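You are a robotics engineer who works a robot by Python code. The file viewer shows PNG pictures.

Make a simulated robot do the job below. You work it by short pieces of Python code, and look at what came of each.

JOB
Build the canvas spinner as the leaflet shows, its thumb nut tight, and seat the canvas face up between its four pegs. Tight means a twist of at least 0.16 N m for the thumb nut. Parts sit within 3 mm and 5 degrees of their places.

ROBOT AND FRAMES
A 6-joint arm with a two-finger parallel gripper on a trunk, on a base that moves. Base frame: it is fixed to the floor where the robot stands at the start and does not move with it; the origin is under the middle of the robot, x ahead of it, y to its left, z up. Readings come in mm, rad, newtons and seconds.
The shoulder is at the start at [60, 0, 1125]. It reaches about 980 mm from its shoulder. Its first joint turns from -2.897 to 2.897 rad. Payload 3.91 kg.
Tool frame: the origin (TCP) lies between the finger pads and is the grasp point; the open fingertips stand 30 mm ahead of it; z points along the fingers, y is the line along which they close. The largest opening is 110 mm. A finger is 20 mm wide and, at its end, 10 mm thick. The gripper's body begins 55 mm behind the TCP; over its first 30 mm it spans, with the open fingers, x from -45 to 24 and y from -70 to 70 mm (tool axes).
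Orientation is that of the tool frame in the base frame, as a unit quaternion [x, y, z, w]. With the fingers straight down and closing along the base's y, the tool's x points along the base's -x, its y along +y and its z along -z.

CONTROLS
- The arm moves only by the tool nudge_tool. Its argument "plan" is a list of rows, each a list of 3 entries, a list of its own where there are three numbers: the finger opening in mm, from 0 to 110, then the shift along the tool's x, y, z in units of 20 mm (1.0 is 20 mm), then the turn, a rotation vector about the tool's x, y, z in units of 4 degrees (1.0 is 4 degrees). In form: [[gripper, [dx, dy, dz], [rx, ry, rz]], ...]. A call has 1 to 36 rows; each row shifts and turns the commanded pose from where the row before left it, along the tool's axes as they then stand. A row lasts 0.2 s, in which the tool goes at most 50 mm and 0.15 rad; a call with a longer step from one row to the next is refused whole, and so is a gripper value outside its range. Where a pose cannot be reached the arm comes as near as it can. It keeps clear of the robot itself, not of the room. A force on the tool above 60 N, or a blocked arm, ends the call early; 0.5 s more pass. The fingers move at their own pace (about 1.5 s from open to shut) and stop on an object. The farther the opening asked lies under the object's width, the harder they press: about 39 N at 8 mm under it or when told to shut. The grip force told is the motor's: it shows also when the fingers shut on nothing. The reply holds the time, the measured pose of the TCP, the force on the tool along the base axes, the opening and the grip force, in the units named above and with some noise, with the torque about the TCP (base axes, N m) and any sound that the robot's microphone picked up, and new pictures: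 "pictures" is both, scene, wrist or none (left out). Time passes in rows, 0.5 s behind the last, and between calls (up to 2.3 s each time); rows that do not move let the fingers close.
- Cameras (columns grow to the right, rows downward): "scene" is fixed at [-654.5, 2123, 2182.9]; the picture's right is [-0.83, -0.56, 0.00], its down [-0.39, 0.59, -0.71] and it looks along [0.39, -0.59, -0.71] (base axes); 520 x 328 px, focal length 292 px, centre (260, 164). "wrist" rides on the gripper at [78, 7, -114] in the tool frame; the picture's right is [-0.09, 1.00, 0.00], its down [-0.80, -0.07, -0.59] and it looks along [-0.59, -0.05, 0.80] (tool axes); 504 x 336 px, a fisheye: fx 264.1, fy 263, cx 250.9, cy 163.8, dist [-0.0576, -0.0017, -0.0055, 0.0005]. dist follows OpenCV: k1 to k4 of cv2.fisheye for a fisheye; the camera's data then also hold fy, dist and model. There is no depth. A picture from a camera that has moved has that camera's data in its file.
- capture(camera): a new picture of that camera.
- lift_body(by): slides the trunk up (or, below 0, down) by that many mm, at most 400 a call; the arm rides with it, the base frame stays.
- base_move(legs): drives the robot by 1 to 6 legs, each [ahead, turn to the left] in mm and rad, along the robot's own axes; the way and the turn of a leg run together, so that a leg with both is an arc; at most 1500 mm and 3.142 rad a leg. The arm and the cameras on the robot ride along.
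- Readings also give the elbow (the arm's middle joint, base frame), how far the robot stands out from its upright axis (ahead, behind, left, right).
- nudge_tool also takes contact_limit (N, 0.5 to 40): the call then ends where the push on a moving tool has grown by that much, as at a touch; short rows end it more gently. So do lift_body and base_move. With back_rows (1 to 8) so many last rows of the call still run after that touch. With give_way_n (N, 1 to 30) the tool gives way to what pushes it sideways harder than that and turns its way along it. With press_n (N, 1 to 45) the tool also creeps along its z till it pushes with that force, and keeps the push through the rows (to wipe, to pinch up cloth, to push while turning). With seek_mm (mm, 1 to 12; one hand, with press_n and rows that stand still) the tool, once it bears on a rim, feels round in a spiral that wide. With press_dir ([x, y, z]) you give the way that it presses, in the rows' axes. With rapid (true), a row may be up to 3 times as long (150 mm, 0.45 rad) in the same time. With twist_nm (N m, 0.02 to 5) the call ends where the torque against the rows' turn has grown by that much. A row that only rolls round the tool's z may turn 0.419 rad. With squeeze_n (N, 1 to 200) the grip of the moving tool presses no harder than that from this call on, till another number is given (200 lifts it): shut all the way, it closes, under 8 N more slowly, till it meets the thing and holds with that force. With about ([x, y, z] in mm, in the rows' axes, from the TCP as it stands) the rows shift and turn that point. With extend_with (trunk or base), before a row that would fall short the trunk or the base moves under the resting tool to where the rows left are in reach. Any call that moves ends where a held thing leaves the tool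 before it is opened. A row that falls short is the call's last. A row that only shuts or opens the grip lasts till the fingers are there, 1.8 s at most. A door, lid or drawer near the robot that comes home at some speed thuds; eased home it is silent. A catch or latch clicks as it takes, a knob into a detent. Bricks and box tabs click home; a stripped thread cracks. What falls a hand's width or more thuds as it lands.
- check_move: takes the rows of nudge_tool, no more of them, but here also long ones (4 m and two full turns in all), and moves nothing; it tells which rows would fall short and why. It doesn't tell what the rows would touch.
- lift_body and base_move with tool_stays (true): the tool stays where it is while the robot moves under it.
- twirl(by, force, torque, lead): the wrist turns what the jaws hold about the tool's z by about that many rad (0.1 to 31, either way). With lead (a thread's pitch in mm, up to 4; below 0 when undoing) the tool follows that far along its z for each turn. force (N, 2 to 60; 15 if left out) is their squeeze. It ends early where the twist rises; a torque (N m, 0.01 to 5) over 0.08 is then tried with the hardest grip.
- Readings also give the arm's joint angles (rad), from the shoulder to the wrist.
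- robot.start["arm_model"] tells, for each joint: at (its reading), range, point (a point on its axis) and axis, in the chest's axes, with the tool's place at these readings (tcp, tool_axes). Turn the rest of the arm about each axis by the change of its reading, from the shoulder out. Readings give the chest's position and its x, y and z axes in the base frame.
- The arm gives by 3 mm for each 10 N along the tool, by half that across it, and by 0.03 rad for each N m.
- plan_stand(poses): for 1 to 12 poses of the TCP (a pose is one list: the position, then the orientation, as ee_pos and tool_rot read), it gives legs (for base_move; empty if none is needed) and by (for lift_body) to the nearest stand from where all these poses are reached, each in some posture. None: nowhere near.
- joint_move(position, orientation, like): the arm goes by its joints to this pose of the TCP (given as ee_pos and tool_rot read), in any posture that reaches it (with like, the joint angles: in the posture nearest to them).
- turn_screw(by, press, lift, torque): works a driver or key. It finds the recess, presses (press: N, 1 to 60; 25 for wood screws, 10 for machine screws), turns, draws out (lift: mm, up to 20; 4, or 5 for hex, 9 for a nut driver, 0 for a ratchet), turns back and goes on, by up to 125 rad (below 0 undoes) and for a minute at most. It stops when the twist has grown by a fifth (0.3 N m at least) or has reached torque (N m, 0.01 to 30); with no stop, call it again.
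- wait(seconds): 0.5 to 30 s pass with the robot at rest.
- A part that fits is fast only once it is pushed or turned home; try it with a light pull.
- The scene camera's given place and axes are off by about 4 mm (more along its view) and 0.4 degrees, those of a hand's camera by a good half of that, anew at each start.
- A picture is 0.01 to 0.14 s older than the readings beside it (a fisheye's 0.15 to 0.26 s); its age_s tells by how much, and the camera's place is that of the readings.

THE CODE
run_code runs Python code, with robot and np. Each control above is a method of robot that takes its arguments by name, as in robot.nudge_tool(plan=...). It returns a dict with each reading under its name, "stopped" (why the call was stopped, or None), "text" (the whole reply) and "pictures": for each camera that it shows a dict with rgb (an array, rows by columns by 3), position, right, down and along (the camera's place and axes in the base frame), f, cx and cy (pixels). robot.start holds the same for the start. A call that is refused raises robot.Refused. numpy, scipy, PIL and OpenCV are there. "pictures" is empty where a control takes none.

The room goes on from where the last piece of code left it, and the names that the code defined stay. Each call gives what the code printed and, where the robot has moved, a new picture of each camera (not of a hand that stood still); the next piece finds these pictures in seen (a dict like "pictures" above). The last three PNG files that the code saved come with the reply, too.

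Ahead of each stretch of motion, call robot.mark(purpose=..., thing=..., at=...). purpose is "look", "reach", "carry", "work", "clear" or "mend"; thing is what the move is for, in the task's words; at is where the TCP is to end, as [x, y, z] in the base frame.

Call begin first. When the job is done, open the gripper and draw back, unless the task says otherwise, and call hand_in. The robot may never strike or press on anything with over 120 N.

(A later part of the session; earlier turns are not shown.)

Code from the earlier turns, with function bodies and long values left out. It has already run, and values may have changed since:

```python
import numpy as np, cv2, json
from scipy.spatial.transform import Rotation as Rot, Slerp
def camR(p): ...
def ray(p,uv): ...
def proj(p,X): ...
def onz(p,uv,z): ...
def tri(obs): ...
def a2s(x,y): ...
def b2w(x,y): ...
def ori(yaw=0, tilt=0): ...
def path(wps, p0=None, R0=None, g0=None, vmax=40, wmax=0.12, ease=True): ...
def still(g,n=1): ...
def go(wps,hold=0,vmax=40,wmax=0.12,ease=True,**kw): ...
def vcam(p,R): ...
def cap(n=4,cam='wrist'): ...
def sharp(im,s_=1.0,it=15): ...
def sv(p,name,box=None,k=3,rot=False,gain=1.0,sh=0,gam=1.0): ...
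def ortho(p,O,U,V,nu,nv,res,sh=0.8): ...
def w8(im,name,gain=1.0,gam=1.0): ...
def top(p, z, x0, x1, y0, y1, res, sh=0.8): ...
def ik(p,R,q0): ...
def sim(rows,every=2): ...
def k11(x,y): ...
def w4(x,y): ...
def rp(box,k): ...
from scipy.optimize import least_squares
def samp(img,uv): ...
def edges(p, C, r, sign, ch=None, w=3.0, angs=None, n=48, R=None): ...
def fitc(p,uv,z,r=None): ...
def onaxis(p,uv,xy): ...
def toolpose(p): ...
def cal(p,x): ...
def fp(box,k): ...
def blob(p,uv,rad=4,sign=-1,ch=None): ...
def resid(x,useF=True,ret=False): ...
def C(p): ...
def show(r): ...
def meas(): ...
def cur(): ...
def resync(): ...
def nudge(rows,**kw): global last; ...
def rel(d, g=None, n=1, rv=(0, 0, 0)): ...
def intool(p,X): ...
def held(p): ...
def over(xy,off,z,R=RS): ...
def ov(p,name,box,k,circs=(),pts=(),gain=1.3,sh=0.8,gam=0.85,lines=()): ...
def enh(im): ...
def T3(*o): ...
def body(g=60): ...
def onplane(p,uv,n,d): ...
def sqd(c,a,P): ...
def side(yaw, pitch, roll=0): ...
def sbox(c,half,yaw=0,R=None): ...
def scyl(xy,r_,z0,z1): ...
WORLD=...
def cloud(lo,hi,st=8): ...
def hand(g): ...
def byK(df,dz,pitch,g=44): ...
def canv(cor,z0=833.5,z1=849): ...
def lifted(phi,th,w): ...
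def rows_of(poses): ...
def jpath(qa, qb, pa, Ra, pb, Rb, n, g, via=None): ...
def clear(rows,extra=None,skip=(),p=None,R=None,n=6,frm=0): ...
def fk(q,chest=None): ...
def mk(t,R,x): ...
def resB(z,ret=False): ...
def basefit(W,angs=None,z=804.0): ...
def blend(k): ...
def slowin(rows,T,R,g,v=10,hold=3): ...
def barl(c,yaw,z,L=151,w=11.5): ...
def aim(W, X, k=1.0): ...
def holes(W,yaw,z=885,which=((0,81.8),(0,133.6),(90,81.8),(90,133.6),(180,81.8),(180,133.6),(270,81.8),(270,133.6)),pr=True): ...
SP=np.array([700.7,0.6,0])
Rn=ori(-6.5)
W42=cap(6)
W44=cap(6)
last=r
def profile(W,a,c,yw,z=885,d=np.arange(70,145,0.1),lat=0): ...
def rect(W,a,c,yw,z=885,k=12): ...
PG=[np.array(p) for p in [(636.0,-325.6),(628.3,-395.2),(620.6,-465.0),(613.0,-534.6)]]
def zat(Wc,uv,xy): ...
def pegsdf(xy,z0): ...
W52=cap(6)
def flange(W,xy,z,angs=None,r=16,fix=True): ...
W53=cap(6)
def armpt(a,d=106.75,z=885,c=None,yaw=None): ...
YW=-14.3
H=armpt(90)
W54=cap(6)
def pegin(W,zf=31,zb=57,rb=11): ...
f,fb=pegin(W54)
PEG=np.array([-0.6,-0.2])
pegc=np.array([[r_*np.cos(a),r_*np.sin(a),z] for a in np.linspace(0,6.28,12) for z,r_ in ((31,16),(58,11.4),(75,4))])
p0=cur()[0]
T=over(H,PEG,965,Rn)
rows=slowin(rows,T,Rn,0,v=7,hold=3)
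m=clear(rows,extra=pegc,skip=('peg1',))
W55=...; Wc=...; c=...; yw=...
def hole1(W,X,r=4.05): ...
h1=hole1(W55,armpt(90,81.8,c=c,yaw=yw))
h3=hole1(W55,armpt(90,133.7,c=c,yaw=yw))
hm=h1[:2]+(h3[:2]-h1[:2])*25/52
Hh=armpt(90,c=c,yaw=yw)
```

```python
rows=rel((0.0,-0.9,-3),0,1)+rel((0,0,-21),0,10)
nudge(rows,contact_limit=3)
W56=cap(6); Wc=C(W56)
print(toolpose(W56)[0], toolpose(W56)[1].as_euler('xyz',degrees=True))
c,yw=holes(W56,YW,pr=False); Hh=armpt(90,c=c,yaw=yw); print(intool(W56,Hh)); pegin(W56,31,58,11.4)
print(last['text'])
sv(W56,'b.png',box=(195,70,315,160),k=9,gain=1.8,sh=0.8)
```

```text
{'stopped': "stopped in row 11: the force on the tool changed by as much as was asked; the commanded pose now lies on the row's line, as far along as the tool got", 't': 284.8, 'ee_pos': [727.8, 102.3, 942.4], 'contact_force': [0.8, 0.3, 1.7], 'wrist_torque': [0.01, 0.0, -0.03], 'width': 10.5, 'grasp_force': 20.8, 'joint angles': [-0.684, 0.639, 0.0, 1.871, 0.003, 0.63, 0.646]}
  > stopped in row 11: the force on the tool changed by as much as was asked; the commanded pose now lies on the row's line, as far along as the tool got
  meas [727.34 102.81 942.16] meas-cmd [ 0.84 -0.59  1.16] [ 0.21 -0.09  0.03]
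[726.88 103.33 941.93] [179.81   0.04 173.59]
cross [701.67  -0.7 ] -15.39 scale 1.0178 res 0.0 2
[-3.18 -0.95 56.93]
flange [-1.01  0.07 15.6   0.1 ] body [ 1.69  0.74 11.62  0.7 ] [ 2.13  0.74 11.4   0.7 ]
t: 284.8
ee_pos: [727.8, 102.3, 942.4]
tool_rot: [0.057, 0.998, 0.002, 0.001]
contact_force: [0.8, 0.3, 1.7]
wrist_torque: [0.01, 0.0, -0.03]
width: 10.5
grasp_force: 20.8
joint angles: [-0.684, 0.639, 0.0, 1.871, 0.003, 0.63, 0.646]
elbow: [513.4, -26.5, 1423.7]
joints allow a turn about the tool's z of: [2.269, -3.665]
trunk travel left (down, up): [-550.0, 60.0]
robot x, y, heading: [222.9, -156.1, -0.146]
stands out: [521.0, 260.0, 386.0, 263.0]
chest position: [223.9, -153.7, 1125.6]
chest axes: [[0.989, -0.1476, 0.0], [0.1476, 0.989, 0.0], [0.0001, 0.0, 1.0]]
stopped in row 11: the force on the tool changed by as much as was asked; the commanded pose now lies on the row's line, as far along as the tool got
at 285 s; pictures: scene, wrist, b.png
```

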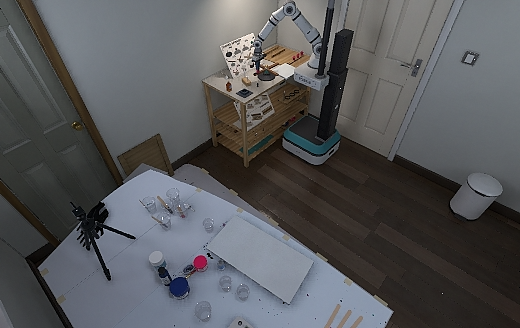

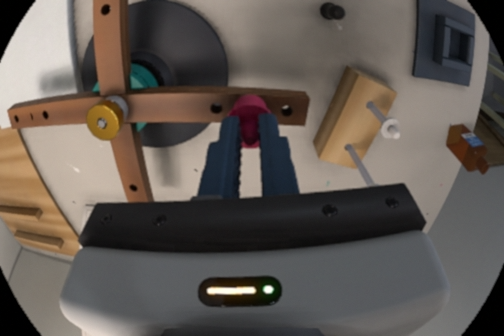

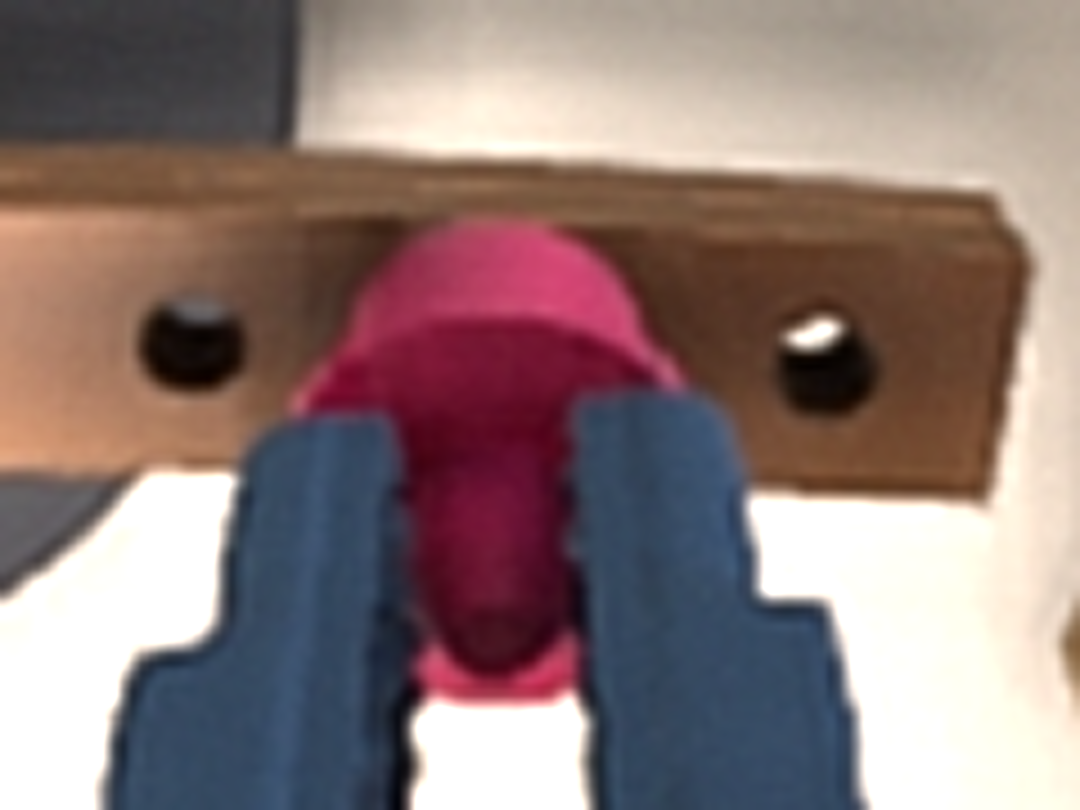

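```python
robot.mark(purpose='work',thing='peg',at=[727.3,102.8,941.5])
nudge(rel((0,0,-2),0,2)+still(0,2))
print(last['text'])
W57=cap(6); Wc=C(W57); print(toolpose(W57)[0]); 
for a,d in ((90,81.8),(90,133.7),(0,81.8),(180,81.8),(270,81.8),(270,133.7)):
    h=hole1(W57,armpt(a,d),r=4.2); print(a,d,h,np.degrees(np.arctan2(h[1]-SP[1],h[0]-SP[0]))-a, intool(W57,np.r_[h[:2],885]))
pegin(W57,31,58,11.4)
```

```text
{'stopped': None, 't': 285.7, 'ee_pos': [727.4, 103.3, 941.1], 'contact_force': [0.1, 1.1, 3.2], 'wrist_torque': [0.0, 0.02, -0.01], 'width': 10.5, 'grasp_force': 21.0, 'joint angles': [-0.684, 0.641, 0.0, 1.873, 0.005, 0.627, 0.646]}
  > mean force: [0.17, 0.88, 4.01]
  meas [726.78 103.07 941.03] meas-cmd [-0.56  0.26  0.87] [-0.02  0.03  0.  ]
t: 285.7
ee_pos: [727.4, 103.3, 941.1]
tool_rot: [0.057, 0.998, 0.002, 0.001]
contact_force: [0.1, 1.1, 3.2]
mean force: [0.17, 0.88, 4.01]
wrist_torque: [0.0, 0.02, -0.01]
width: 10.5
grasp_force: 21.0
joint angles: [-0.684, 0.641, 0.0, 1.873, 0.005, 0.627, 0.646]
elbow: [517.8, -24.0, 1421.2]
joints allow a turn about the tool's z of: [2.269, -3.665]
trunk travel left (down, up): [-550.0, 60.0]
robot x, y, heading: [222.9, -156.1, -0.146]
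stands out: [521.0, 260.0, 386.0, 263.0]
chest position: [223.7, -153.7, 1125.7]
chest axes: [[0.989, -0.1476, 0.0001], [0.1476, 0.989, 0.0], [-0.0001, 0.0, 1.0]]
[726.15 102.84 940.96]
90 81.8 [719.82  79.59   4.2    0.08] -13.60347286441322 [  3.69 -23.95  55.9 ]
90 133.7 [731.81 128.54   4.2    0.18] -13.66828725159094 [-2.77 26.03 56.02]
0 81.8 [778.79 -21.1    4.2    0.21] -15.528105109314415 [ -66.15 -117.44   55.65]
180 81.8 [620.93  20.71   4.2    0.07] -14.148764163548776 [ 95.4  -93.49  55.76]
270 81.8 [679.26 -83.5    4.2    0.21] -374.30244151310933 [  25.81 -190.55   55.5 ]
270 133.7 [ 670.76 -129.58    4.2     1.36] -372.9538292240204 [  29.12 -237.29   55.38]
flange [-1.01  0.1  15.6   0.1 ] body [ 1.32  0.6  11.91  0.6 ] [ 2.23  0.62 11.4   0.63]
at 286 s; pictures: scene, wrist
```

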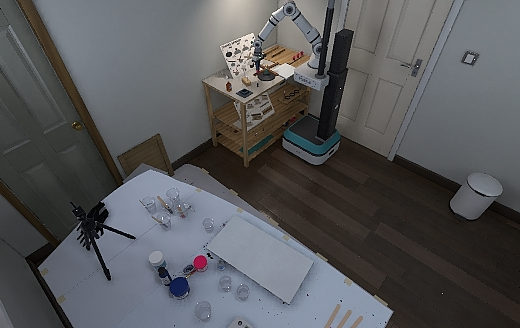

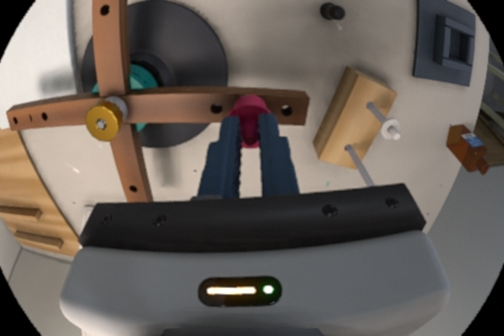

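```python
for W,nm in ((W55,'a'),(W56,'b'),(W57,'c')):
    Wc=C(W)
    circs=[(armpt(a,d),4.15) for a in (0,90,180,270) for d in (81.75,133.7)]+[((SP[0],SP[1],907),15),((SP[0],SP[1],804),86.8)]
    L=[[armpt(90,0)+Rot.from_euler('z',YW+90,degrees=True).apply(q) for q in ([20,-12,0],[150,-12,0],[150,12,0],[20,12,0])]]
    ov(Wc,nm+'.png',(0,0,330,210),4,circs=circs,lines=L,gain=1.4)
```

```text
at 286 s; pictures: a.png, b.png, c.png
```

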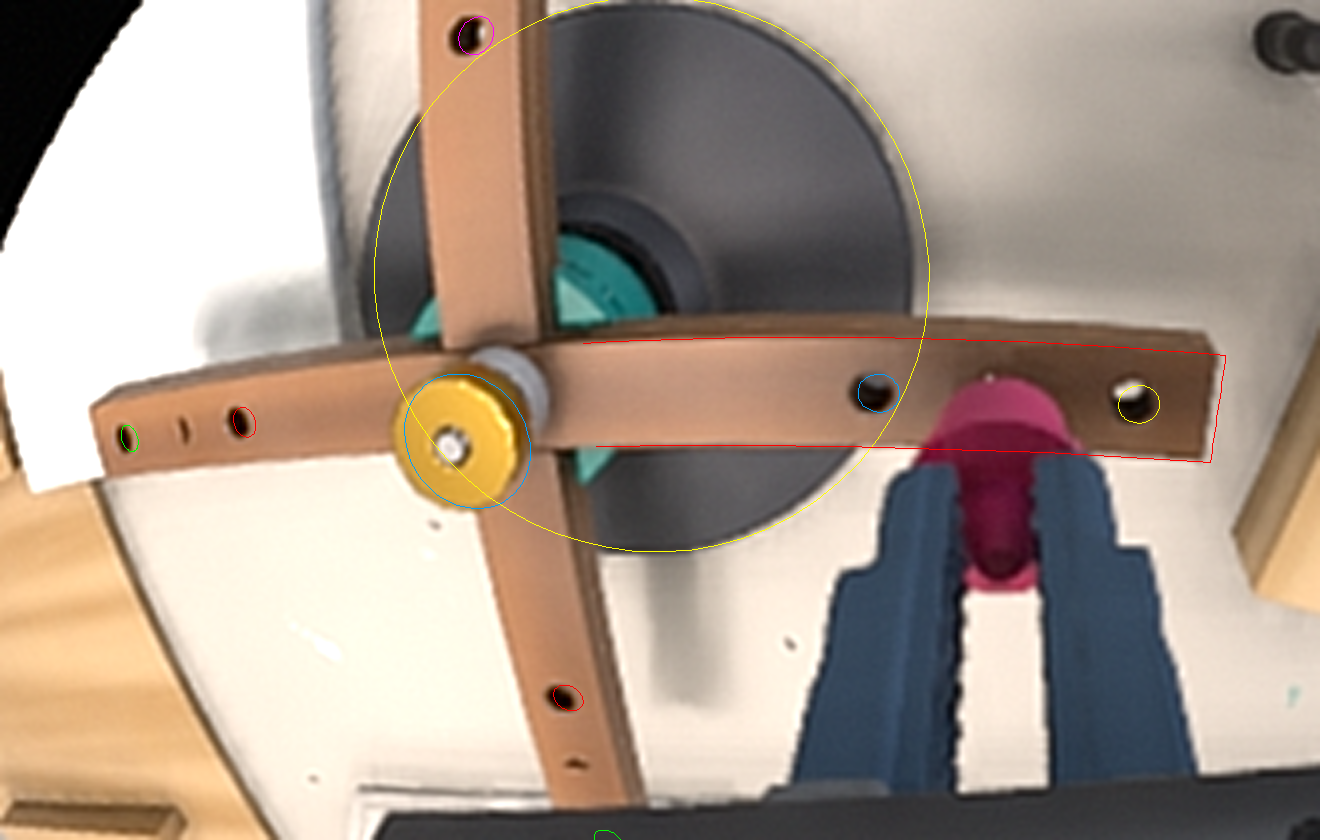

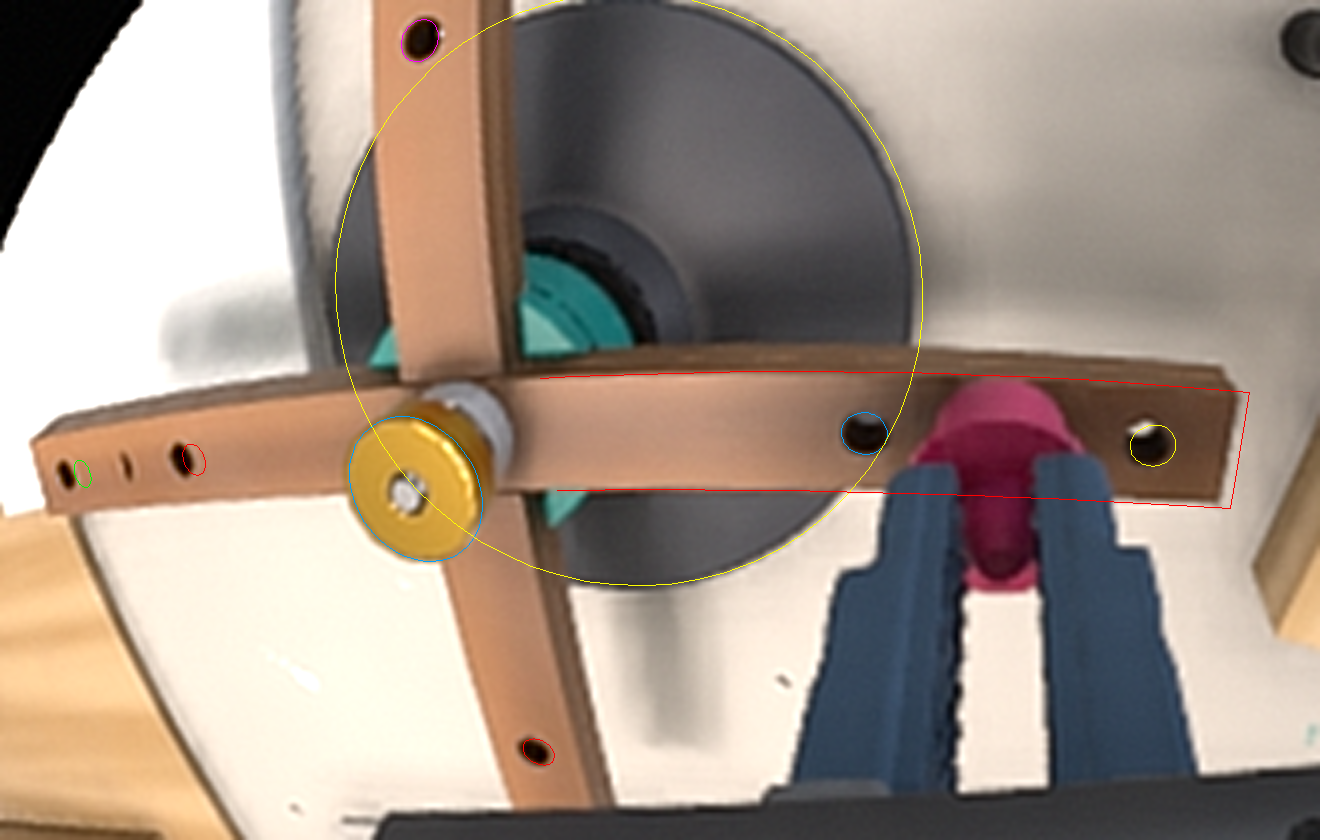

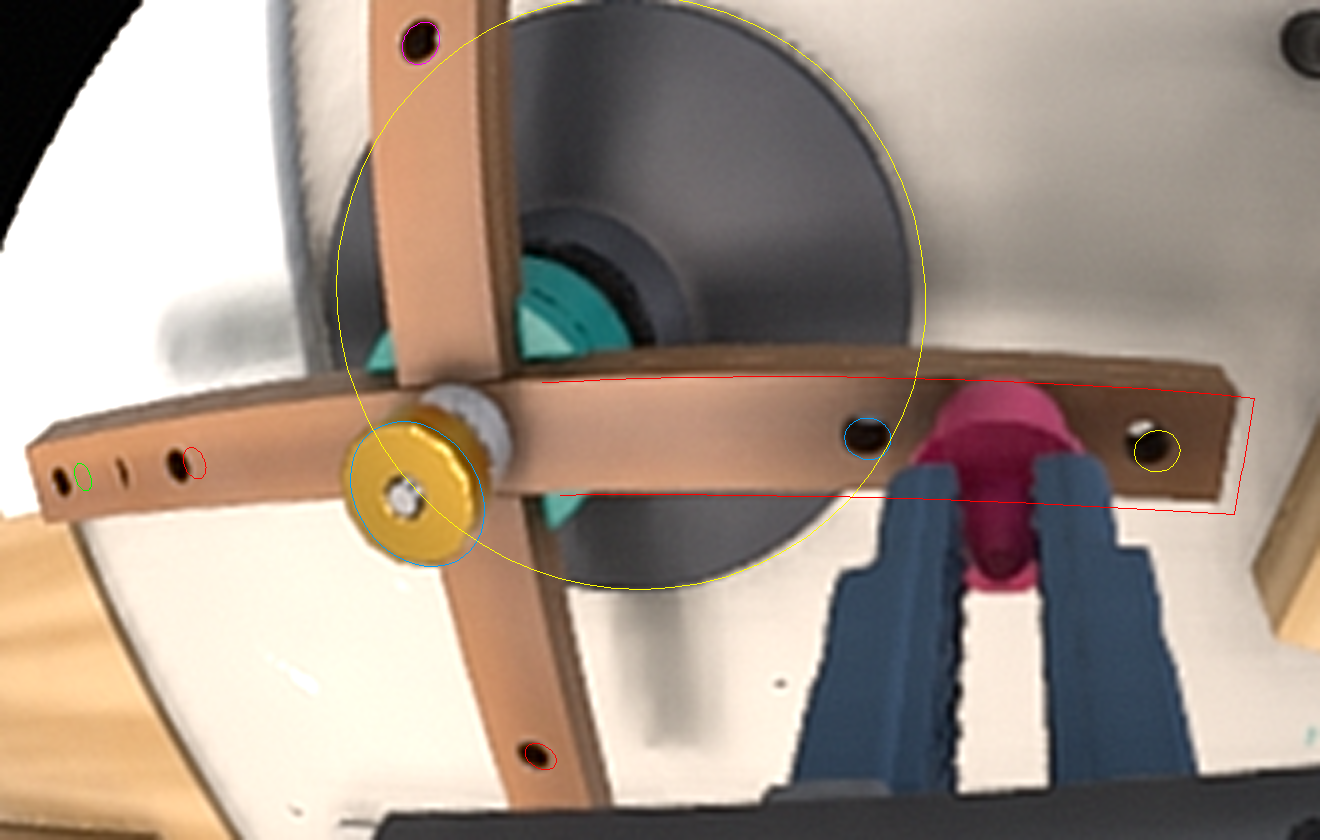

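```python
def holepx(W,X,w=2.8):
    # image centre of a hole by the outline's contrast (works with see-through bright patches)
    Wc=C(W); img=Wc['rgb'].astype(float)
    ch=(img[...,0]-img[...,2])/(img.sum(2)+60)+img[...,0]/600*0  # wood is orange, holes are neutral
    X=np.array(X,float)
    for it in range(4):
        g=np.arange(-7,7.01,0.25); dx,dy=np.meshgrid(g,g); m=dx**2+dy**2<49
        P=X+np.stack([dx[m],dy[m],0*dx[m]],1); uv=proj(Wc,P)
        rb=samp(img[...,0]-img[...,2],uv); rr=np.hypot(dx[m],dy[m])
        A=np.c_[np.ones(m.sum()),dx[m],dy[m]]; o=rr>5.8
        bg=A@np.linalg.lstsq(A[o],rb[o],rcond=None)[0]
        wgt=np.clip((1-rb/bg-0.25)/0.5,0,1)
        X=X+np.r_[(dx[m]*wgt).sum(),(dy[m]*wgt).sum(),0]/wgt.sum()
    return proj(Wc,X),X,np.sqrt(wgt.sum()*0.0625/np.pi)
def crossfit(W,which,yaw=None,pr=True,shift={}):
    Wc=C(W); UV=[];M=[]
    for a,d in which:
        uv,X,r_=holepx(W,armpt(a,d+shift.get(a,0),yaw=yaw)); 
        if pr: print(a,d,X.round(2),round(r_,2))
        UV.append(uv); M.append([d*np.cos(np.radians(a)),d*np.sin(np.radians(a)),0])
    UV=np.array(UV);M=np.array(M)
    def mod(v): return (Rot.from_rotvec([v[3],v[4],0])*Rot.from_euler('z',v[5])),v[:3]
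    def res(v):
        R_,t_=mod(v); return (proj(Wc,R_.apply(M)+t_)-UV).ravel()
    g=least_squares(res,[SP[0],SP[1],885,0,0,np.radians(YW if yaw is None else yaw)])
    print('cross',g.x[:3].round(2),np.degrees(g.x[3:]).round(2),'res',np.abs(g.fun).max().round(2)); return mod(g.x)
wh=((90,81.75),(90,133.7),(0,81.75),(180,81.75),(270,81.75),(270,133.7))
for W,s in ((W55,{270:1}),(W56,{270:4}),(W57,{270:5})):
    R_,t_=crossfit(W,wh,shift=s); X=R_.apply([0,106.75,0])+t_; print(X,intool(W,X))
```

```text
90 81.75 [720.27  78.49 885.  ] 3.81
90 133.7 [733.74 129.1  885.  ] 3.38
0 81.75 [779.79 -22.06 885.  ] 3.09
180 81.75 [620.64  18.8  885.  ] 3.53
270 81.75 [679.92 -81.23 885.  ] 2.95
270 133.7 [ 667.04 -132.02  885.  ] 2.04
cross [699.88  -0.6  886.39] [ -0.02   0.06 -14.32] res 0.4
[726.29 102.83 886.34] [-0.69 -0.77 78.26]
90 81.75 [720.6   80.16 885.  ] 3.79
90 133.7 [733.53 129.23 885.  ] 3.47
0 81.75 [779.71 -20.81 885.  ] 3.11
180 81.75 [621.51  21.53 885.  ] 3.62
270 81.75 [679.14 -83.12 885.  ] 3.13
270 133.7 [ 665.27 -137.86  885.  ] 2.19
cross [700.36   0.75 885.8 ] [ -2.23   1.04 -15.36] res 0.4
[728.59 103.6  881.28] [-1.64  0.25 60.65]
90 81.75 [719.51  79.85 885.  ] 3.75
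90 133.7 [732.01 128.63 885.  ] 3.51
0 81.75 [779.18 -21.32 885.  ] 3.06
180 81.75 [620.89  20.74 885.  ] 3.69
270 81.75 [679.12 -85.2  885.  ] 3.12
270 133.7 [ 665.34 -141.25  885.  ] 2.19
cross [699.84   0.22 885.94] [ -2.93   1.27 -15.24] res 0.4
[727.84 103.06 880.06] [-1.66  0.26 60.9 ]
at 286 s; pictures: none, as the robot has not moved
```

```python
nudge(rel((0,0,4.5),0,3)+still(0,2))
W58=cap(6); print(toolpose(W58)[0])
R_,t_=crossfit(W58,wh,shift={270:1},pr=False); X=R_.apply([0,106.75,0])+t_; print(X,intool(W58,X))
pegin(W58,31,58,11.4)
sv(W58,'b.png',box=(195,70,315,160),k=9,gain=1.8,sh=0.8)
# peg dimensions from the oblique views
for W in (W42,W44):
    Wc=C(W)
    E=edges(Wc,(PG[1][0],PG[1][1],854.7),16,-1,ch=(1,-1.5,0.5),w=3,angs=np.arange(-10,170,6)); f=fitc(Wc,E,854.7); print('fl',f)
    for z in (826,827,828,829):
        E=edges(Wc,(f[0],f[1],z),11.3,-1,ch=(1,-1.5,0.5),w=3,angs=np.arange(175,320,6)); print(z,fitc(Wc,E,z))
```

```text
{'stopped': None, 't': 287.2, 'ee_pos': [727.4, 102.2, 944.1], 'contact_force': [0.1, 0.0, 0.9], 'wrist_torque': [-0.03, 0.03, -0.01], 'width': 10.5, 'grasp_force': 20.8, 'joint angles': [-0.684, 0.634, 0.0, 1.869, 0.005, 0.639, 0.642]}
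  > mean force: [-0.01, -0.12, 0.29]
  meas [727.44 102.25 944.82] meas-cmd [ 0.1  -0.57  0.16] [-0.08  0.19  0.11]
[727.47 102.29 945.55]
cross [700.14  -0.32 886.29] [ -0.11   0.18 -15.59] res 0.42
[728.84 102.5  886.  ] [-1.44  0.24 59.55]
flange [-0.99  0.05 15.62  0.09] body [-1.37  0.6  13.05  0.84] [ 1.4   0.62 11.4   0.94]
fl [ 628.35 -395.26   15.73    0.18]
826 [ 628.64 -395.13   11.69    0.12]
827 [ 628.31 -395.64   11.58    0.15]
828 [ 627.93 -396.21   11.41    0.17]
829 [ 627.61 -396.7    11.32    0.21]
fl [ 628.52 -395.6    15.48    1.08]
826 [ 628.74 -395.58   11.4     0.08]
827 [ 628.41 -396.13   11.33    0.08]
828 [ 628.08 -396.69   11.26    0.09]
829 [ 627.78 -397.22   11.21    0.09]
at 287 s; pictures: scene, wrist, b.png
```

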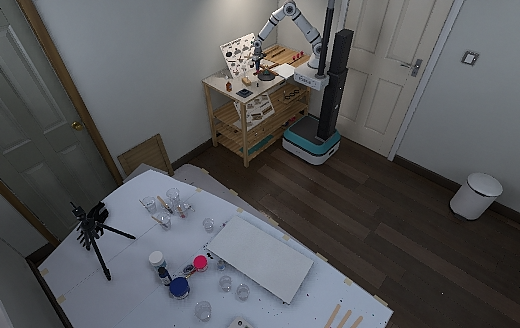

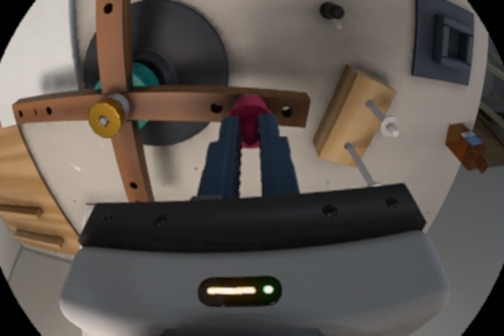

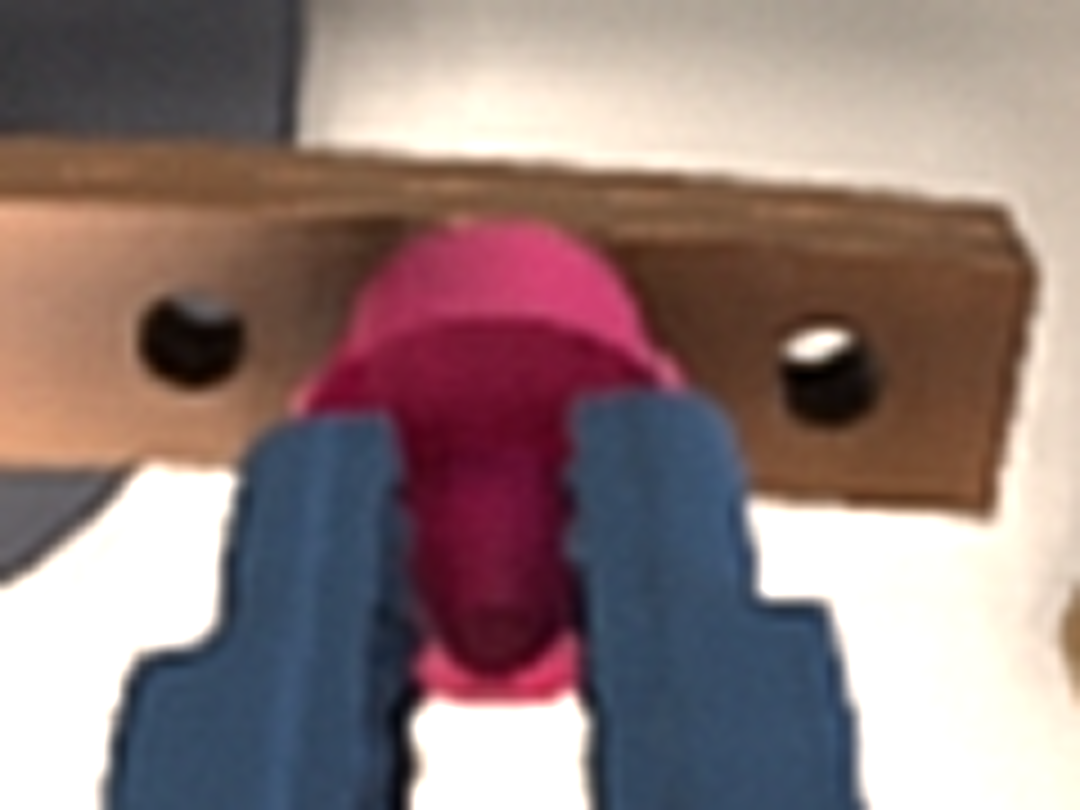

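```python
YW=-15.5
WORLD['pegA']=pegsdf(armpt(90)[:2],887)
robot.mark(purpose='clear',thing='peg',at=[727.4,102.3,975])
p0=cur()[0]
nudge(still(24,1)+rel((0,0,10),24,1)+rel((0,0,20),24,1),squeeze_n=200)
W59=cap(6); print(toolpose(W59)[0])
R_,t_=crossfit(W59,wh,shift={270:1},pr=False); X=R_.apply([0,106.75,0])+t_; print(X)
f=flange(W59,X,X[2]+28.5,np.r_[np.arange(-58,46,4),np.arange(215,250,4),np.arange(105,130,4)],fix=False); print(f)
ov(C(W59),'b.png',(195,60,315,150),9,circs=[(X+[0,0,28.5],16),(X,11.4),(X+[0,0,45],3)],gain=1.6)
```

```text
{'stopped': None, 't': 288.5, 'ee_pos': [727.9, 102.8, 975.7], 'contact_force': [-0.8, 0.1, -1.0], 'wrist_torque': [0.03, 0.0, 0.0], 'width': 23.5, 'grasp_force': 0.0, 'joint angles': [-0.686, 0.581, 0.0, 1.861, 0.005, 0.7, 0.646]}
  meas [727.39 103.54 975.24] meas-cmd [0.06 0.72 0.58] [-0.03  0.17  0.13]
[726.89 104.27 974.79]
cross [699.62   0.52 886.83] [  0.23   0.26 -15.63] res 0.49
[728.39 103.32 887.11]
[727.82 102.8   15.63   0.18]
at 288 s; pictures: scene, wrist, b.png
```

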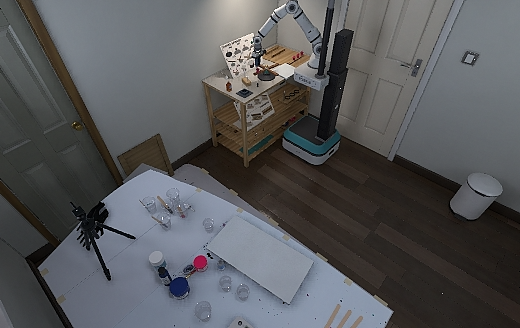

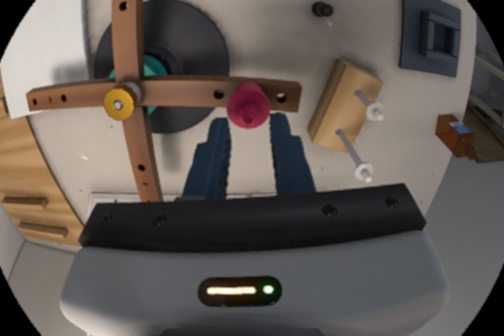

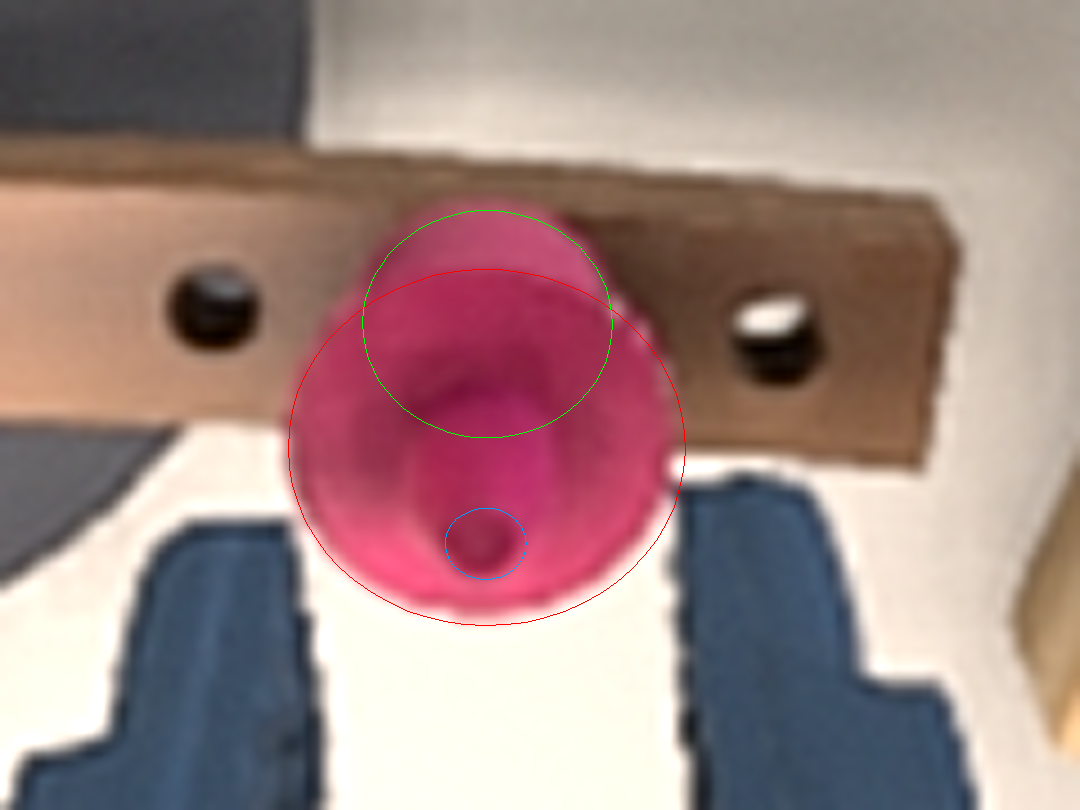

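```python
YW=-15.6
del WORLD['peg1']
def topeg(i):
    p0=cur()[0]; P=PG[i]; T=np.r_[P,888.5]
    robot.mark(purpose='reach',thing='peg',at=[float(P[0]),float(P[1]),886])
    d=P-p0[:2]; L=np.linalg.norm(d); u=d/L
    rows=path([(np.r_[p0[:2]+u*min(150,L*0.4),982],Rn,24),(np.r_[P-u*40,940],Rn,24),(np.r_[P-u*2,910],Rn,24)],vmax=40)
    rows=slowin(rows,T,Rn,24,v=11,hold=2)
    m=clear(rows,n=4); print(len(rows))
    if m<3: return None
    nudge(rows,squeeze_n=200)
    W=cap(6); f=flange(W,P,854.7); o=intool(W,(f[0],f[1],854.7)); print(toolpose(W)[0],f,o)
    ov(C(W),'b.png',(200,70,300,170),8,circs=[((f[0],f[1],z),r) for z,r in ((854.7,16),(871,3),(826.3,11.4))],gain=1.6)
    return W,o
W60,o=topeg(1)
```

```text
clear: [(('finger', 'peg2'), (4.5, 16)), (('finger', 'pegA'), (13.4, 0)), (('finger', 'rack'), (31.5, 18)), (('finger', 'peg3'), (32.5, 16))]
19
{'stopped': None, 't': 292.3, 'ee_pos': [627.2, -396.6, 889.5], 'contact_force': [-0.7, 0.6, 1.3], 'wrist_torque': [0.0, -0.03, -0.02], 'width': 23.5, 'grasp_force': 0.1, 'joint angles': [0.45, 0.607, 0.0, 2.199, 0.003, 0.337, -0.489]}
  > mean force: [-0.22, -0.28, -0.32]
  meas [ 626.16 -396.24  890.21] meas-cmd [-2.14 -1.04  1.71] [0.12 0.11 0.16]
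[ 625.12 -395.87  890.91] [ 629.06 -395.39   16.      0.3 ] [-3.95  0.86 36.2 ]
at 292 s; pictures: scene, wrist, b.png
```

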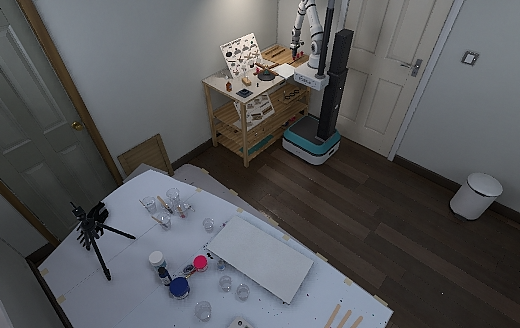

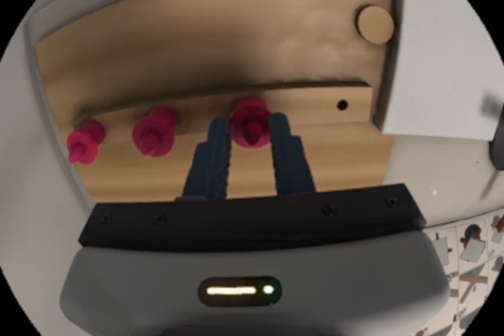

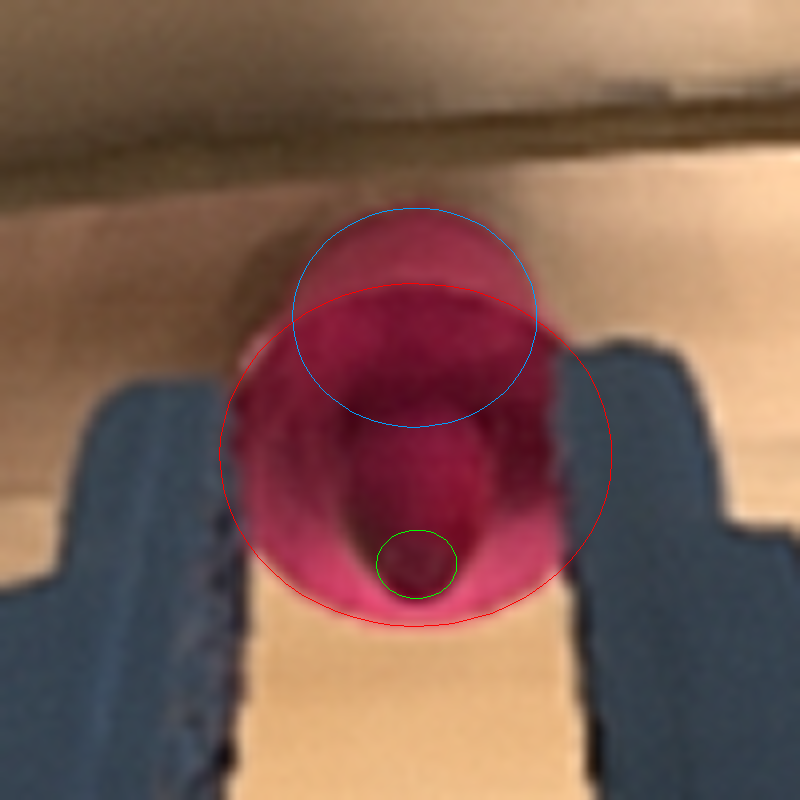

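```python
def grippeg(d):
    nudge(rel(d,24,1)+still(0,1),squeeze_n=25)
    W=cap(6); print(toolpose(W)[0]); f,fb=pegin(W,31,59.5,11.4)
    ov(held(W),'b.png',(200,80,300,170),8,circs=[((f[0],f[1],31),16),((fb[0],fb[1],59.5),11.4)],gain=2)
    return W,f,fb
W61,f,fb=grippeg((2.0,0.0,-2.8))
print(pegin(W53,31,59.5,11.4)); print(pegin(W54,31,59.5,11.4))
```

```text
{'stopped': None, 't': 294.3, 'ee_pos': [628.5, -396.1, 886.9], 'contact_force': [-0.4, 0.2, 0.9], 'wrist_torque': [-0.04, 0.01, 0.02], 'width': 10.6, 'grasp_force': 20.6, 'joint angles': [0.447, 0.616, 0.0, 2.194, -0.002, 0.337, -0.483]}
  meas [ 627.8  -396.64  886.83] meas-cmd [-2.5  -1.44  1.13] [0.15 0.23 0.16]
[ 627.1  -397.17  886.76]
flange [-0.95  0.41 15.52  0.18] body [-0.87  0.07 11.48  0.15] [-0.76  0.08 11.4   0.14]
flange [-1.02  0.31 15.59  0.13] body [-1.79 -0.3  12.22  0.07] [-0.7  -0.24 11.4   0.17]
(array([-1.02,  0.31, 15.59,  0.13]), array([-0.7 , -0.24, 11.4 ,  0.17]))
flange [-0.96 -0.12 15.68  0.07] body [-1.42 -0.4  11.79  0.06] [-0.9  -0.37 11.4   0.09]
(array([-0.96, -0.12, 15.68,  0.07]), array([-0.9 , -0.37, 11.4 ,  0.09]))
at 294 s; pictures: scene, wrist, b.png
```

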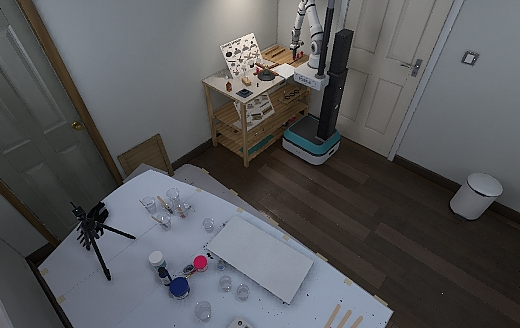

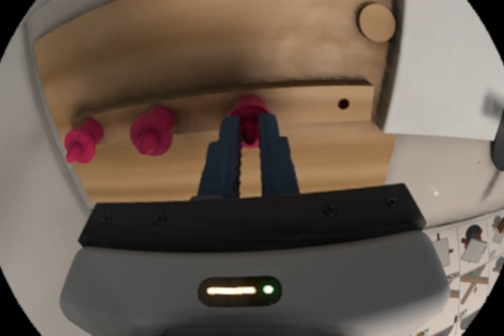

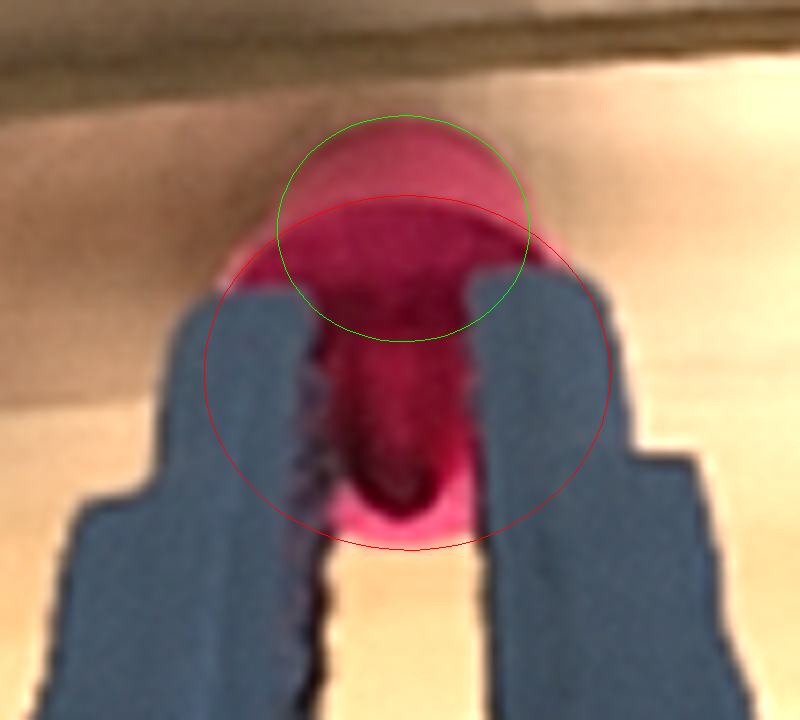

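```python
def carrypeg(a,off,skip,zc=1000,zh=965,R=Rn):
    H=armpt(a); T=over(H,off,zh,R); p0=cur()[0]
    robot.mark(purpose='carry',thing='peg',at=[float(T[0]),float(T[1]),945.5])
    d=T[:2]-p0[:2]; L=np.linalg.norm(d); u=d/L
    r0=rel((0,0,6),0,1)+rel((0,0,16),0,1)
    pa=p0+[0,0,22]
    rows=r0+path([(np.r_[p0[:2]+u*14,p0[2]+62],Rn,0),(np.r_[p0[:2]+u*L*0.42,zc],Rot.from_rotvec(0.5*(R*Rn.inv()).as_rotvec())*Rn,0),(np.r_[T[:2]-u*55,zc],R,0),(np.r_[T[:2]-u*4,zh+11],R,0)],p0=pa,vmax=38)
    rows=slowin(rows,T,R,0,v=7,hold=3)
    m=clear(rows,extra=pegc,skip=skip,frm=2,n=5); print(len(rows))
    if m<3: return None
    nudge(rows)
    W=cap(6); print(toolpose(W)[0],toolpose(W)[1].as_euler('xyz',degrees=True)); sv(W,'a.png',k=2,gain=1.2); pegin(W,31,59.5,11.4)
    return W
W62=carrypeg(0,(-1.4,0),('peg2',))
```

```text
Traceback (most recent call last):
  File "code122", line 15, in <module>
    W62=carrypeg(0,(-1.4,0),('peg2',))
  File "code122", line 8, in carrypeg
    rows=r0+path([(np.r_[p0[:2]+u*14,p0[2]+62],Rn,0),(np.r_[p0[:2]+u*L*0.42,zc],Rot.from_rotvec(0.5*(R*Rn.inv()).as_rotvec())*Rn,0),(np.r_[T[:2]-u*55,zc],R,0),(np.r_[T[:2]-u*4,zh+11],R,0)],p0=pa,vmax=38)
            ~~~~^^^^^^^^^^^^^^^^^^^^^^^^^^^^^^^^^^^^^^^^^^^^^^^^^^^^^^^^^^^^^^^^^^^^^^^^^^^^^^^^^^^^^^^^^^^^^^^^^^^^^^^^^^^^^^^^^^^^^^^^^^^^^^^^^^^^^^^^^^^^^^^^^^^^^^^^^^^^^^^^^^^^^^^^^^^^^^^^^^^^^^^^^^^
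  File "code4", line 18, in path
    seg=[max(np.linalg.norm(P[i+1]-P[i])/vmax,(Rs[i].inv()*Rs[i+1]).magnitude()/wmax,0.05) for i in range(len(wps))]
                                               ^^^^^^^^^
AttributeError: 'NoneType' object has no attribute 'inv'
at 294 s; pictures: none, as the robot has not moved
```

```python
def carrypeg(a,off,skip,zc=1000,zh=965,R=Rn):
    H=armpt(a); T=over(H,off,zh,R); p0,R0=cur()
    robot.mark(purpose='carry',thing='peg',at=[float(T[0]),float(T[1]),945.5])
    d=T[:2]-p0[:2]; L=np.linalg.norm(d); u=d/L
    r0=rel((0,0,6),0,1)+rel((0,0,16),0,1)
    pa=p0+[0,0,22]
    rows=r0+path([(np.r_[p0[:2]+u*14,p0[2]+62],Rn,0),(np.r_[p0[:2]+u*L*0.42,zc],Rot.from_rotvec(0.5*(R*Rn.inv()).as_rotvec())*Rn,0),(np.r_[T[:2]-u*55,zc],R,0),(np.r_[T[:2]-u*4,zh+11],R,0)],p0=pa,R0=R0,g0=0,vmax=38)
    rows=slowin(rows,T,R,0,v=7,hold=3)
    m=clear(rows,extra=pegc,skip=skip,frm=2,n=5); print(len(rows))
    if m<3: return None
    nudge(rows)
    W=cap(6); print(toolpose(W)[0],toolpose(W)[1].as_euler('xyz',degrees=True)); sv(W,'a.png',k=2,gain=1.2); pegin(W,31,59.5,11.4)
    return W
W62=carrypeg(0,(-1.4,0),('peg2',))
```

```text
clear: [(('held', 'barL'), (5.0, 20)), (('held', 'rack'), (12.7, 2)), (('held', 'board'), (30.1, 2)), (('held', 'table'), (39.7, 2)), (('held', 'peg3'), (44.8, 2))]
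21
{'stopped': None, 't': 298.6, 'ee_pos': [801.0, -28.5, 963.2], 'contact_force': [0.3, -0.8, -1.3], 'wrist_torque': [0.02, 0.0, -0.01], 'width': 10.6, 'grasp_force': 20.5, 'joint angles': [-0.401, 0.632, 0.0, 1.801, 0.002, 0.709, 0.367]}
  > mean force: [-0.17, -0.35, 0.07]
  meas [801.09 -28.25 963.78] meas-cmd [-1.03 -0.3  -1.22] [ 0.02 -0.05 -0.03]
[801.18 -28.   964.36] [179.96  -0.03 173.48]
flange [-0.76 -0.17 15.5   0.38] body [-0.09  0.36 12.34  1.02] [ 1.44  0.36 11.4   1.05]
at 299 s; pictures: scene, wrist, a.png
```

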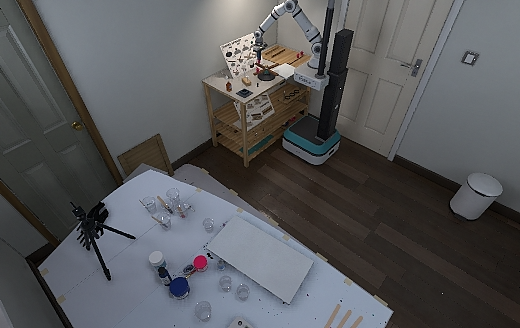

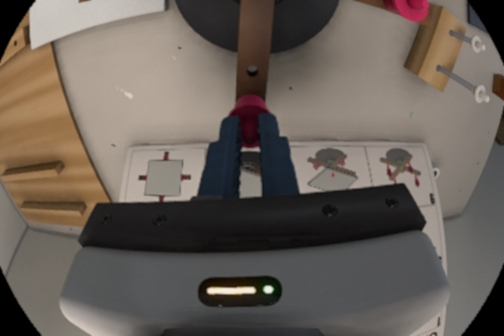

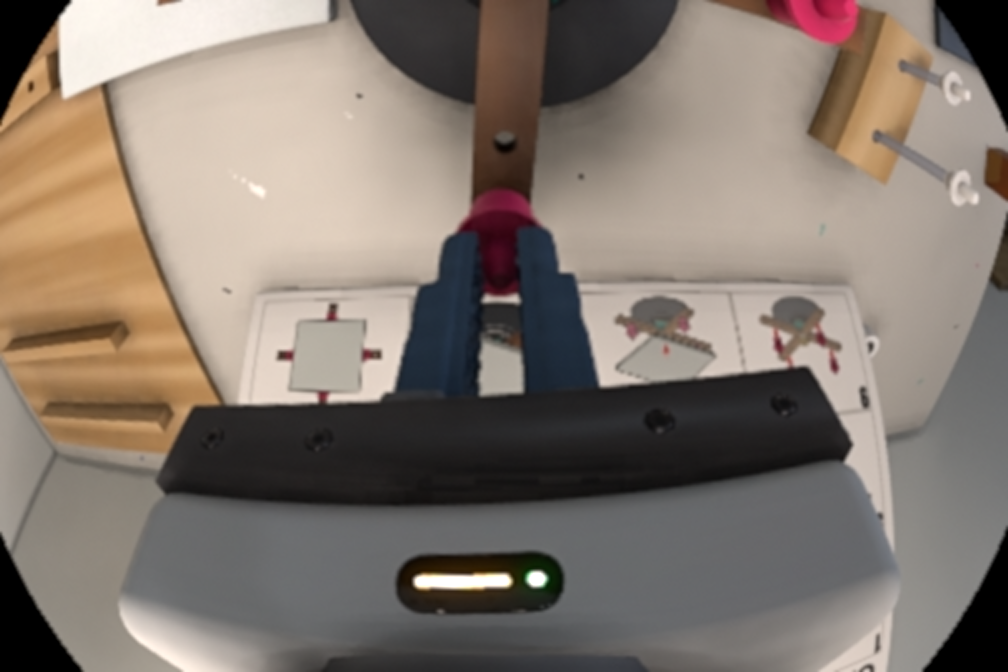

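```python
def baredges(W,a,ds,z=885.8,hw=12.0):
    Wc=C(W); u=np.array([np.cos(np.radians(YW+a)),np.sin(np.radians(YW+a)),0]); v=np.array([-u[1],u[0],0]); img=Wc['rgb'].astype(float); out=[]
    ch=(img[...,0]-img[...,2])/(img.sum(2)+30)
    for d in ds:
        e=[]
        for s in (-1,1):
            t=np.linspace(hw-4,hw+4,81); X=np.r_[SP[:2],z]+d*u+np.outer(s*t,v); uv=proj(Wc,X)
            y=samp(img[...,2],uv); g=np.abs(np.gradient(np.convolve(y,np.ones(5)/5,'same')))[6:-6]; w=np.clip(g-0.5*g.max(),0,None)
            e.append(s*(t[6:-6]*w).sum()/w.sum())
        out.append((d,np.mean(e),e[1]-e[0]))
    return np.array(out)
print(baredges(W62,0,np.arange(45,100,6)).round(2))
uv,X,r_=holepx(W62,armpt(0,81.75,885.8)); print(X,r_)
Wc=C(W62); h=hole1(W62,X,4.2); print(h)
u=np.array([np.cos(np.radians(YW)),np.sin(np.radians(YW)),0]); Hh=X+25*u; print(Hh,intool(W62,Hh))
ov(Wc,'b.png',(215,45,290,125),11,circs=[(X,4.2),(Hh,4.2)],gain=2.2)
```

```text
[[45.   -0.53 23.44]
 [51.   -0.4  23.56]
 [57.   -0.53 23.86]
 [63.   -0.46 23.79]
 [69.   -0.28 24.23]
 [75.   -0.43 23.89]
 [81.   -0.55 23.7 ]
 [87.   -0.33 23.81]
 [93.   -0.34 23.37]
 [99.   -0.18 23.43]]
[779.56 -21.7  885.8 ] 3.5447601779174414
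[779.35 -21.65   4.2    0.15]
[803.64 -28.42 885.8 ] [-2.52 -0.2  78.56]
at 299 s; pictures: b.png
```

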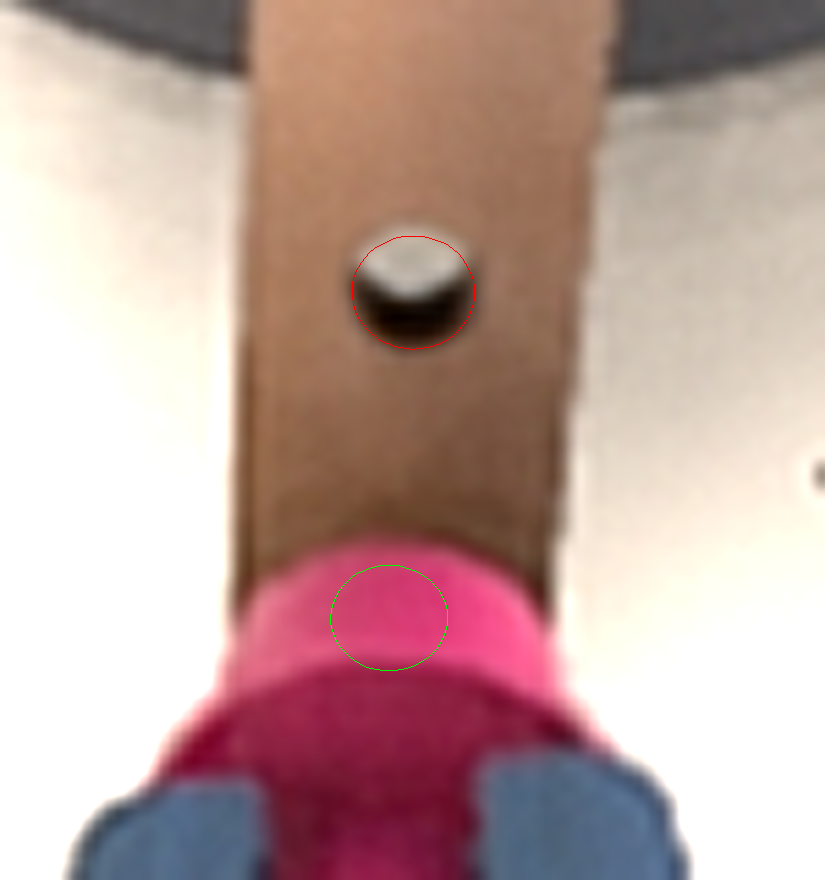

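```python
rows=rel((0.4,-0.1,-3),0,1)+rel((0,0,-16),0,7)+still(0,1)
nudge(rows,contact_limit=2.5)
W63=cap(6); Wc=C(W63); print(toolpose(W63)[0])
print(baredges(W63,0,np.arange(57,92,6)).round(2))
uv,X,r_=holepx(W63,armpt(0,81.75,885.8)); print(X,r_); Hh=X+25*u; print(Hh,intool(W63,Hh)); pegin(W63,31,59.5,11.4)
ov(Wc,'b.png',(215,45,290,125),11,circs=[(X,4.2),(Hh,11.4)],gain=2.2)
```

```text
{'stopped': None, 't': 301.4, 'ee_pos': [800.9, -29.7, 944.8], 'contact_force': [-0.4, -0.9, 1.0], 'wrist_torque': [0.01, 0.05, 0.02], 'width': 10.6, 'grasp_force': 20.7, 'joint angles': [-0.398, 0.665, 0.0, 1.805, 0.002, 0.674, 0.363]}
  meas [801.78 -29.78 945.4 ] meas-cmd [-0.74 -1.73 -0.6 ] [-0.04  0.04 -0.03]
[802.66 -29.86 945.99]
[[57.   -1.19 23.82]
 [63.   -1.09 23.82]
 [69.   -1.26 24.19]
 [75.   -1.35 23.92]
 [81.   -1.39 23.57]
 [87.   -1.37 23.29]]
[780.69 -23.26 885.8 ] 3.7288796363131036
[804.77 -29.98 885.8 ] [-2.19  0.1  60.19]
flange [-0.89 -0.3  15.62  0.73] body [-9.09 -0.5  19.21  1.23] [ 0.52 -0.74 11.4   1.47]
at 301 s; pictures: scene, wrist, b.png
```

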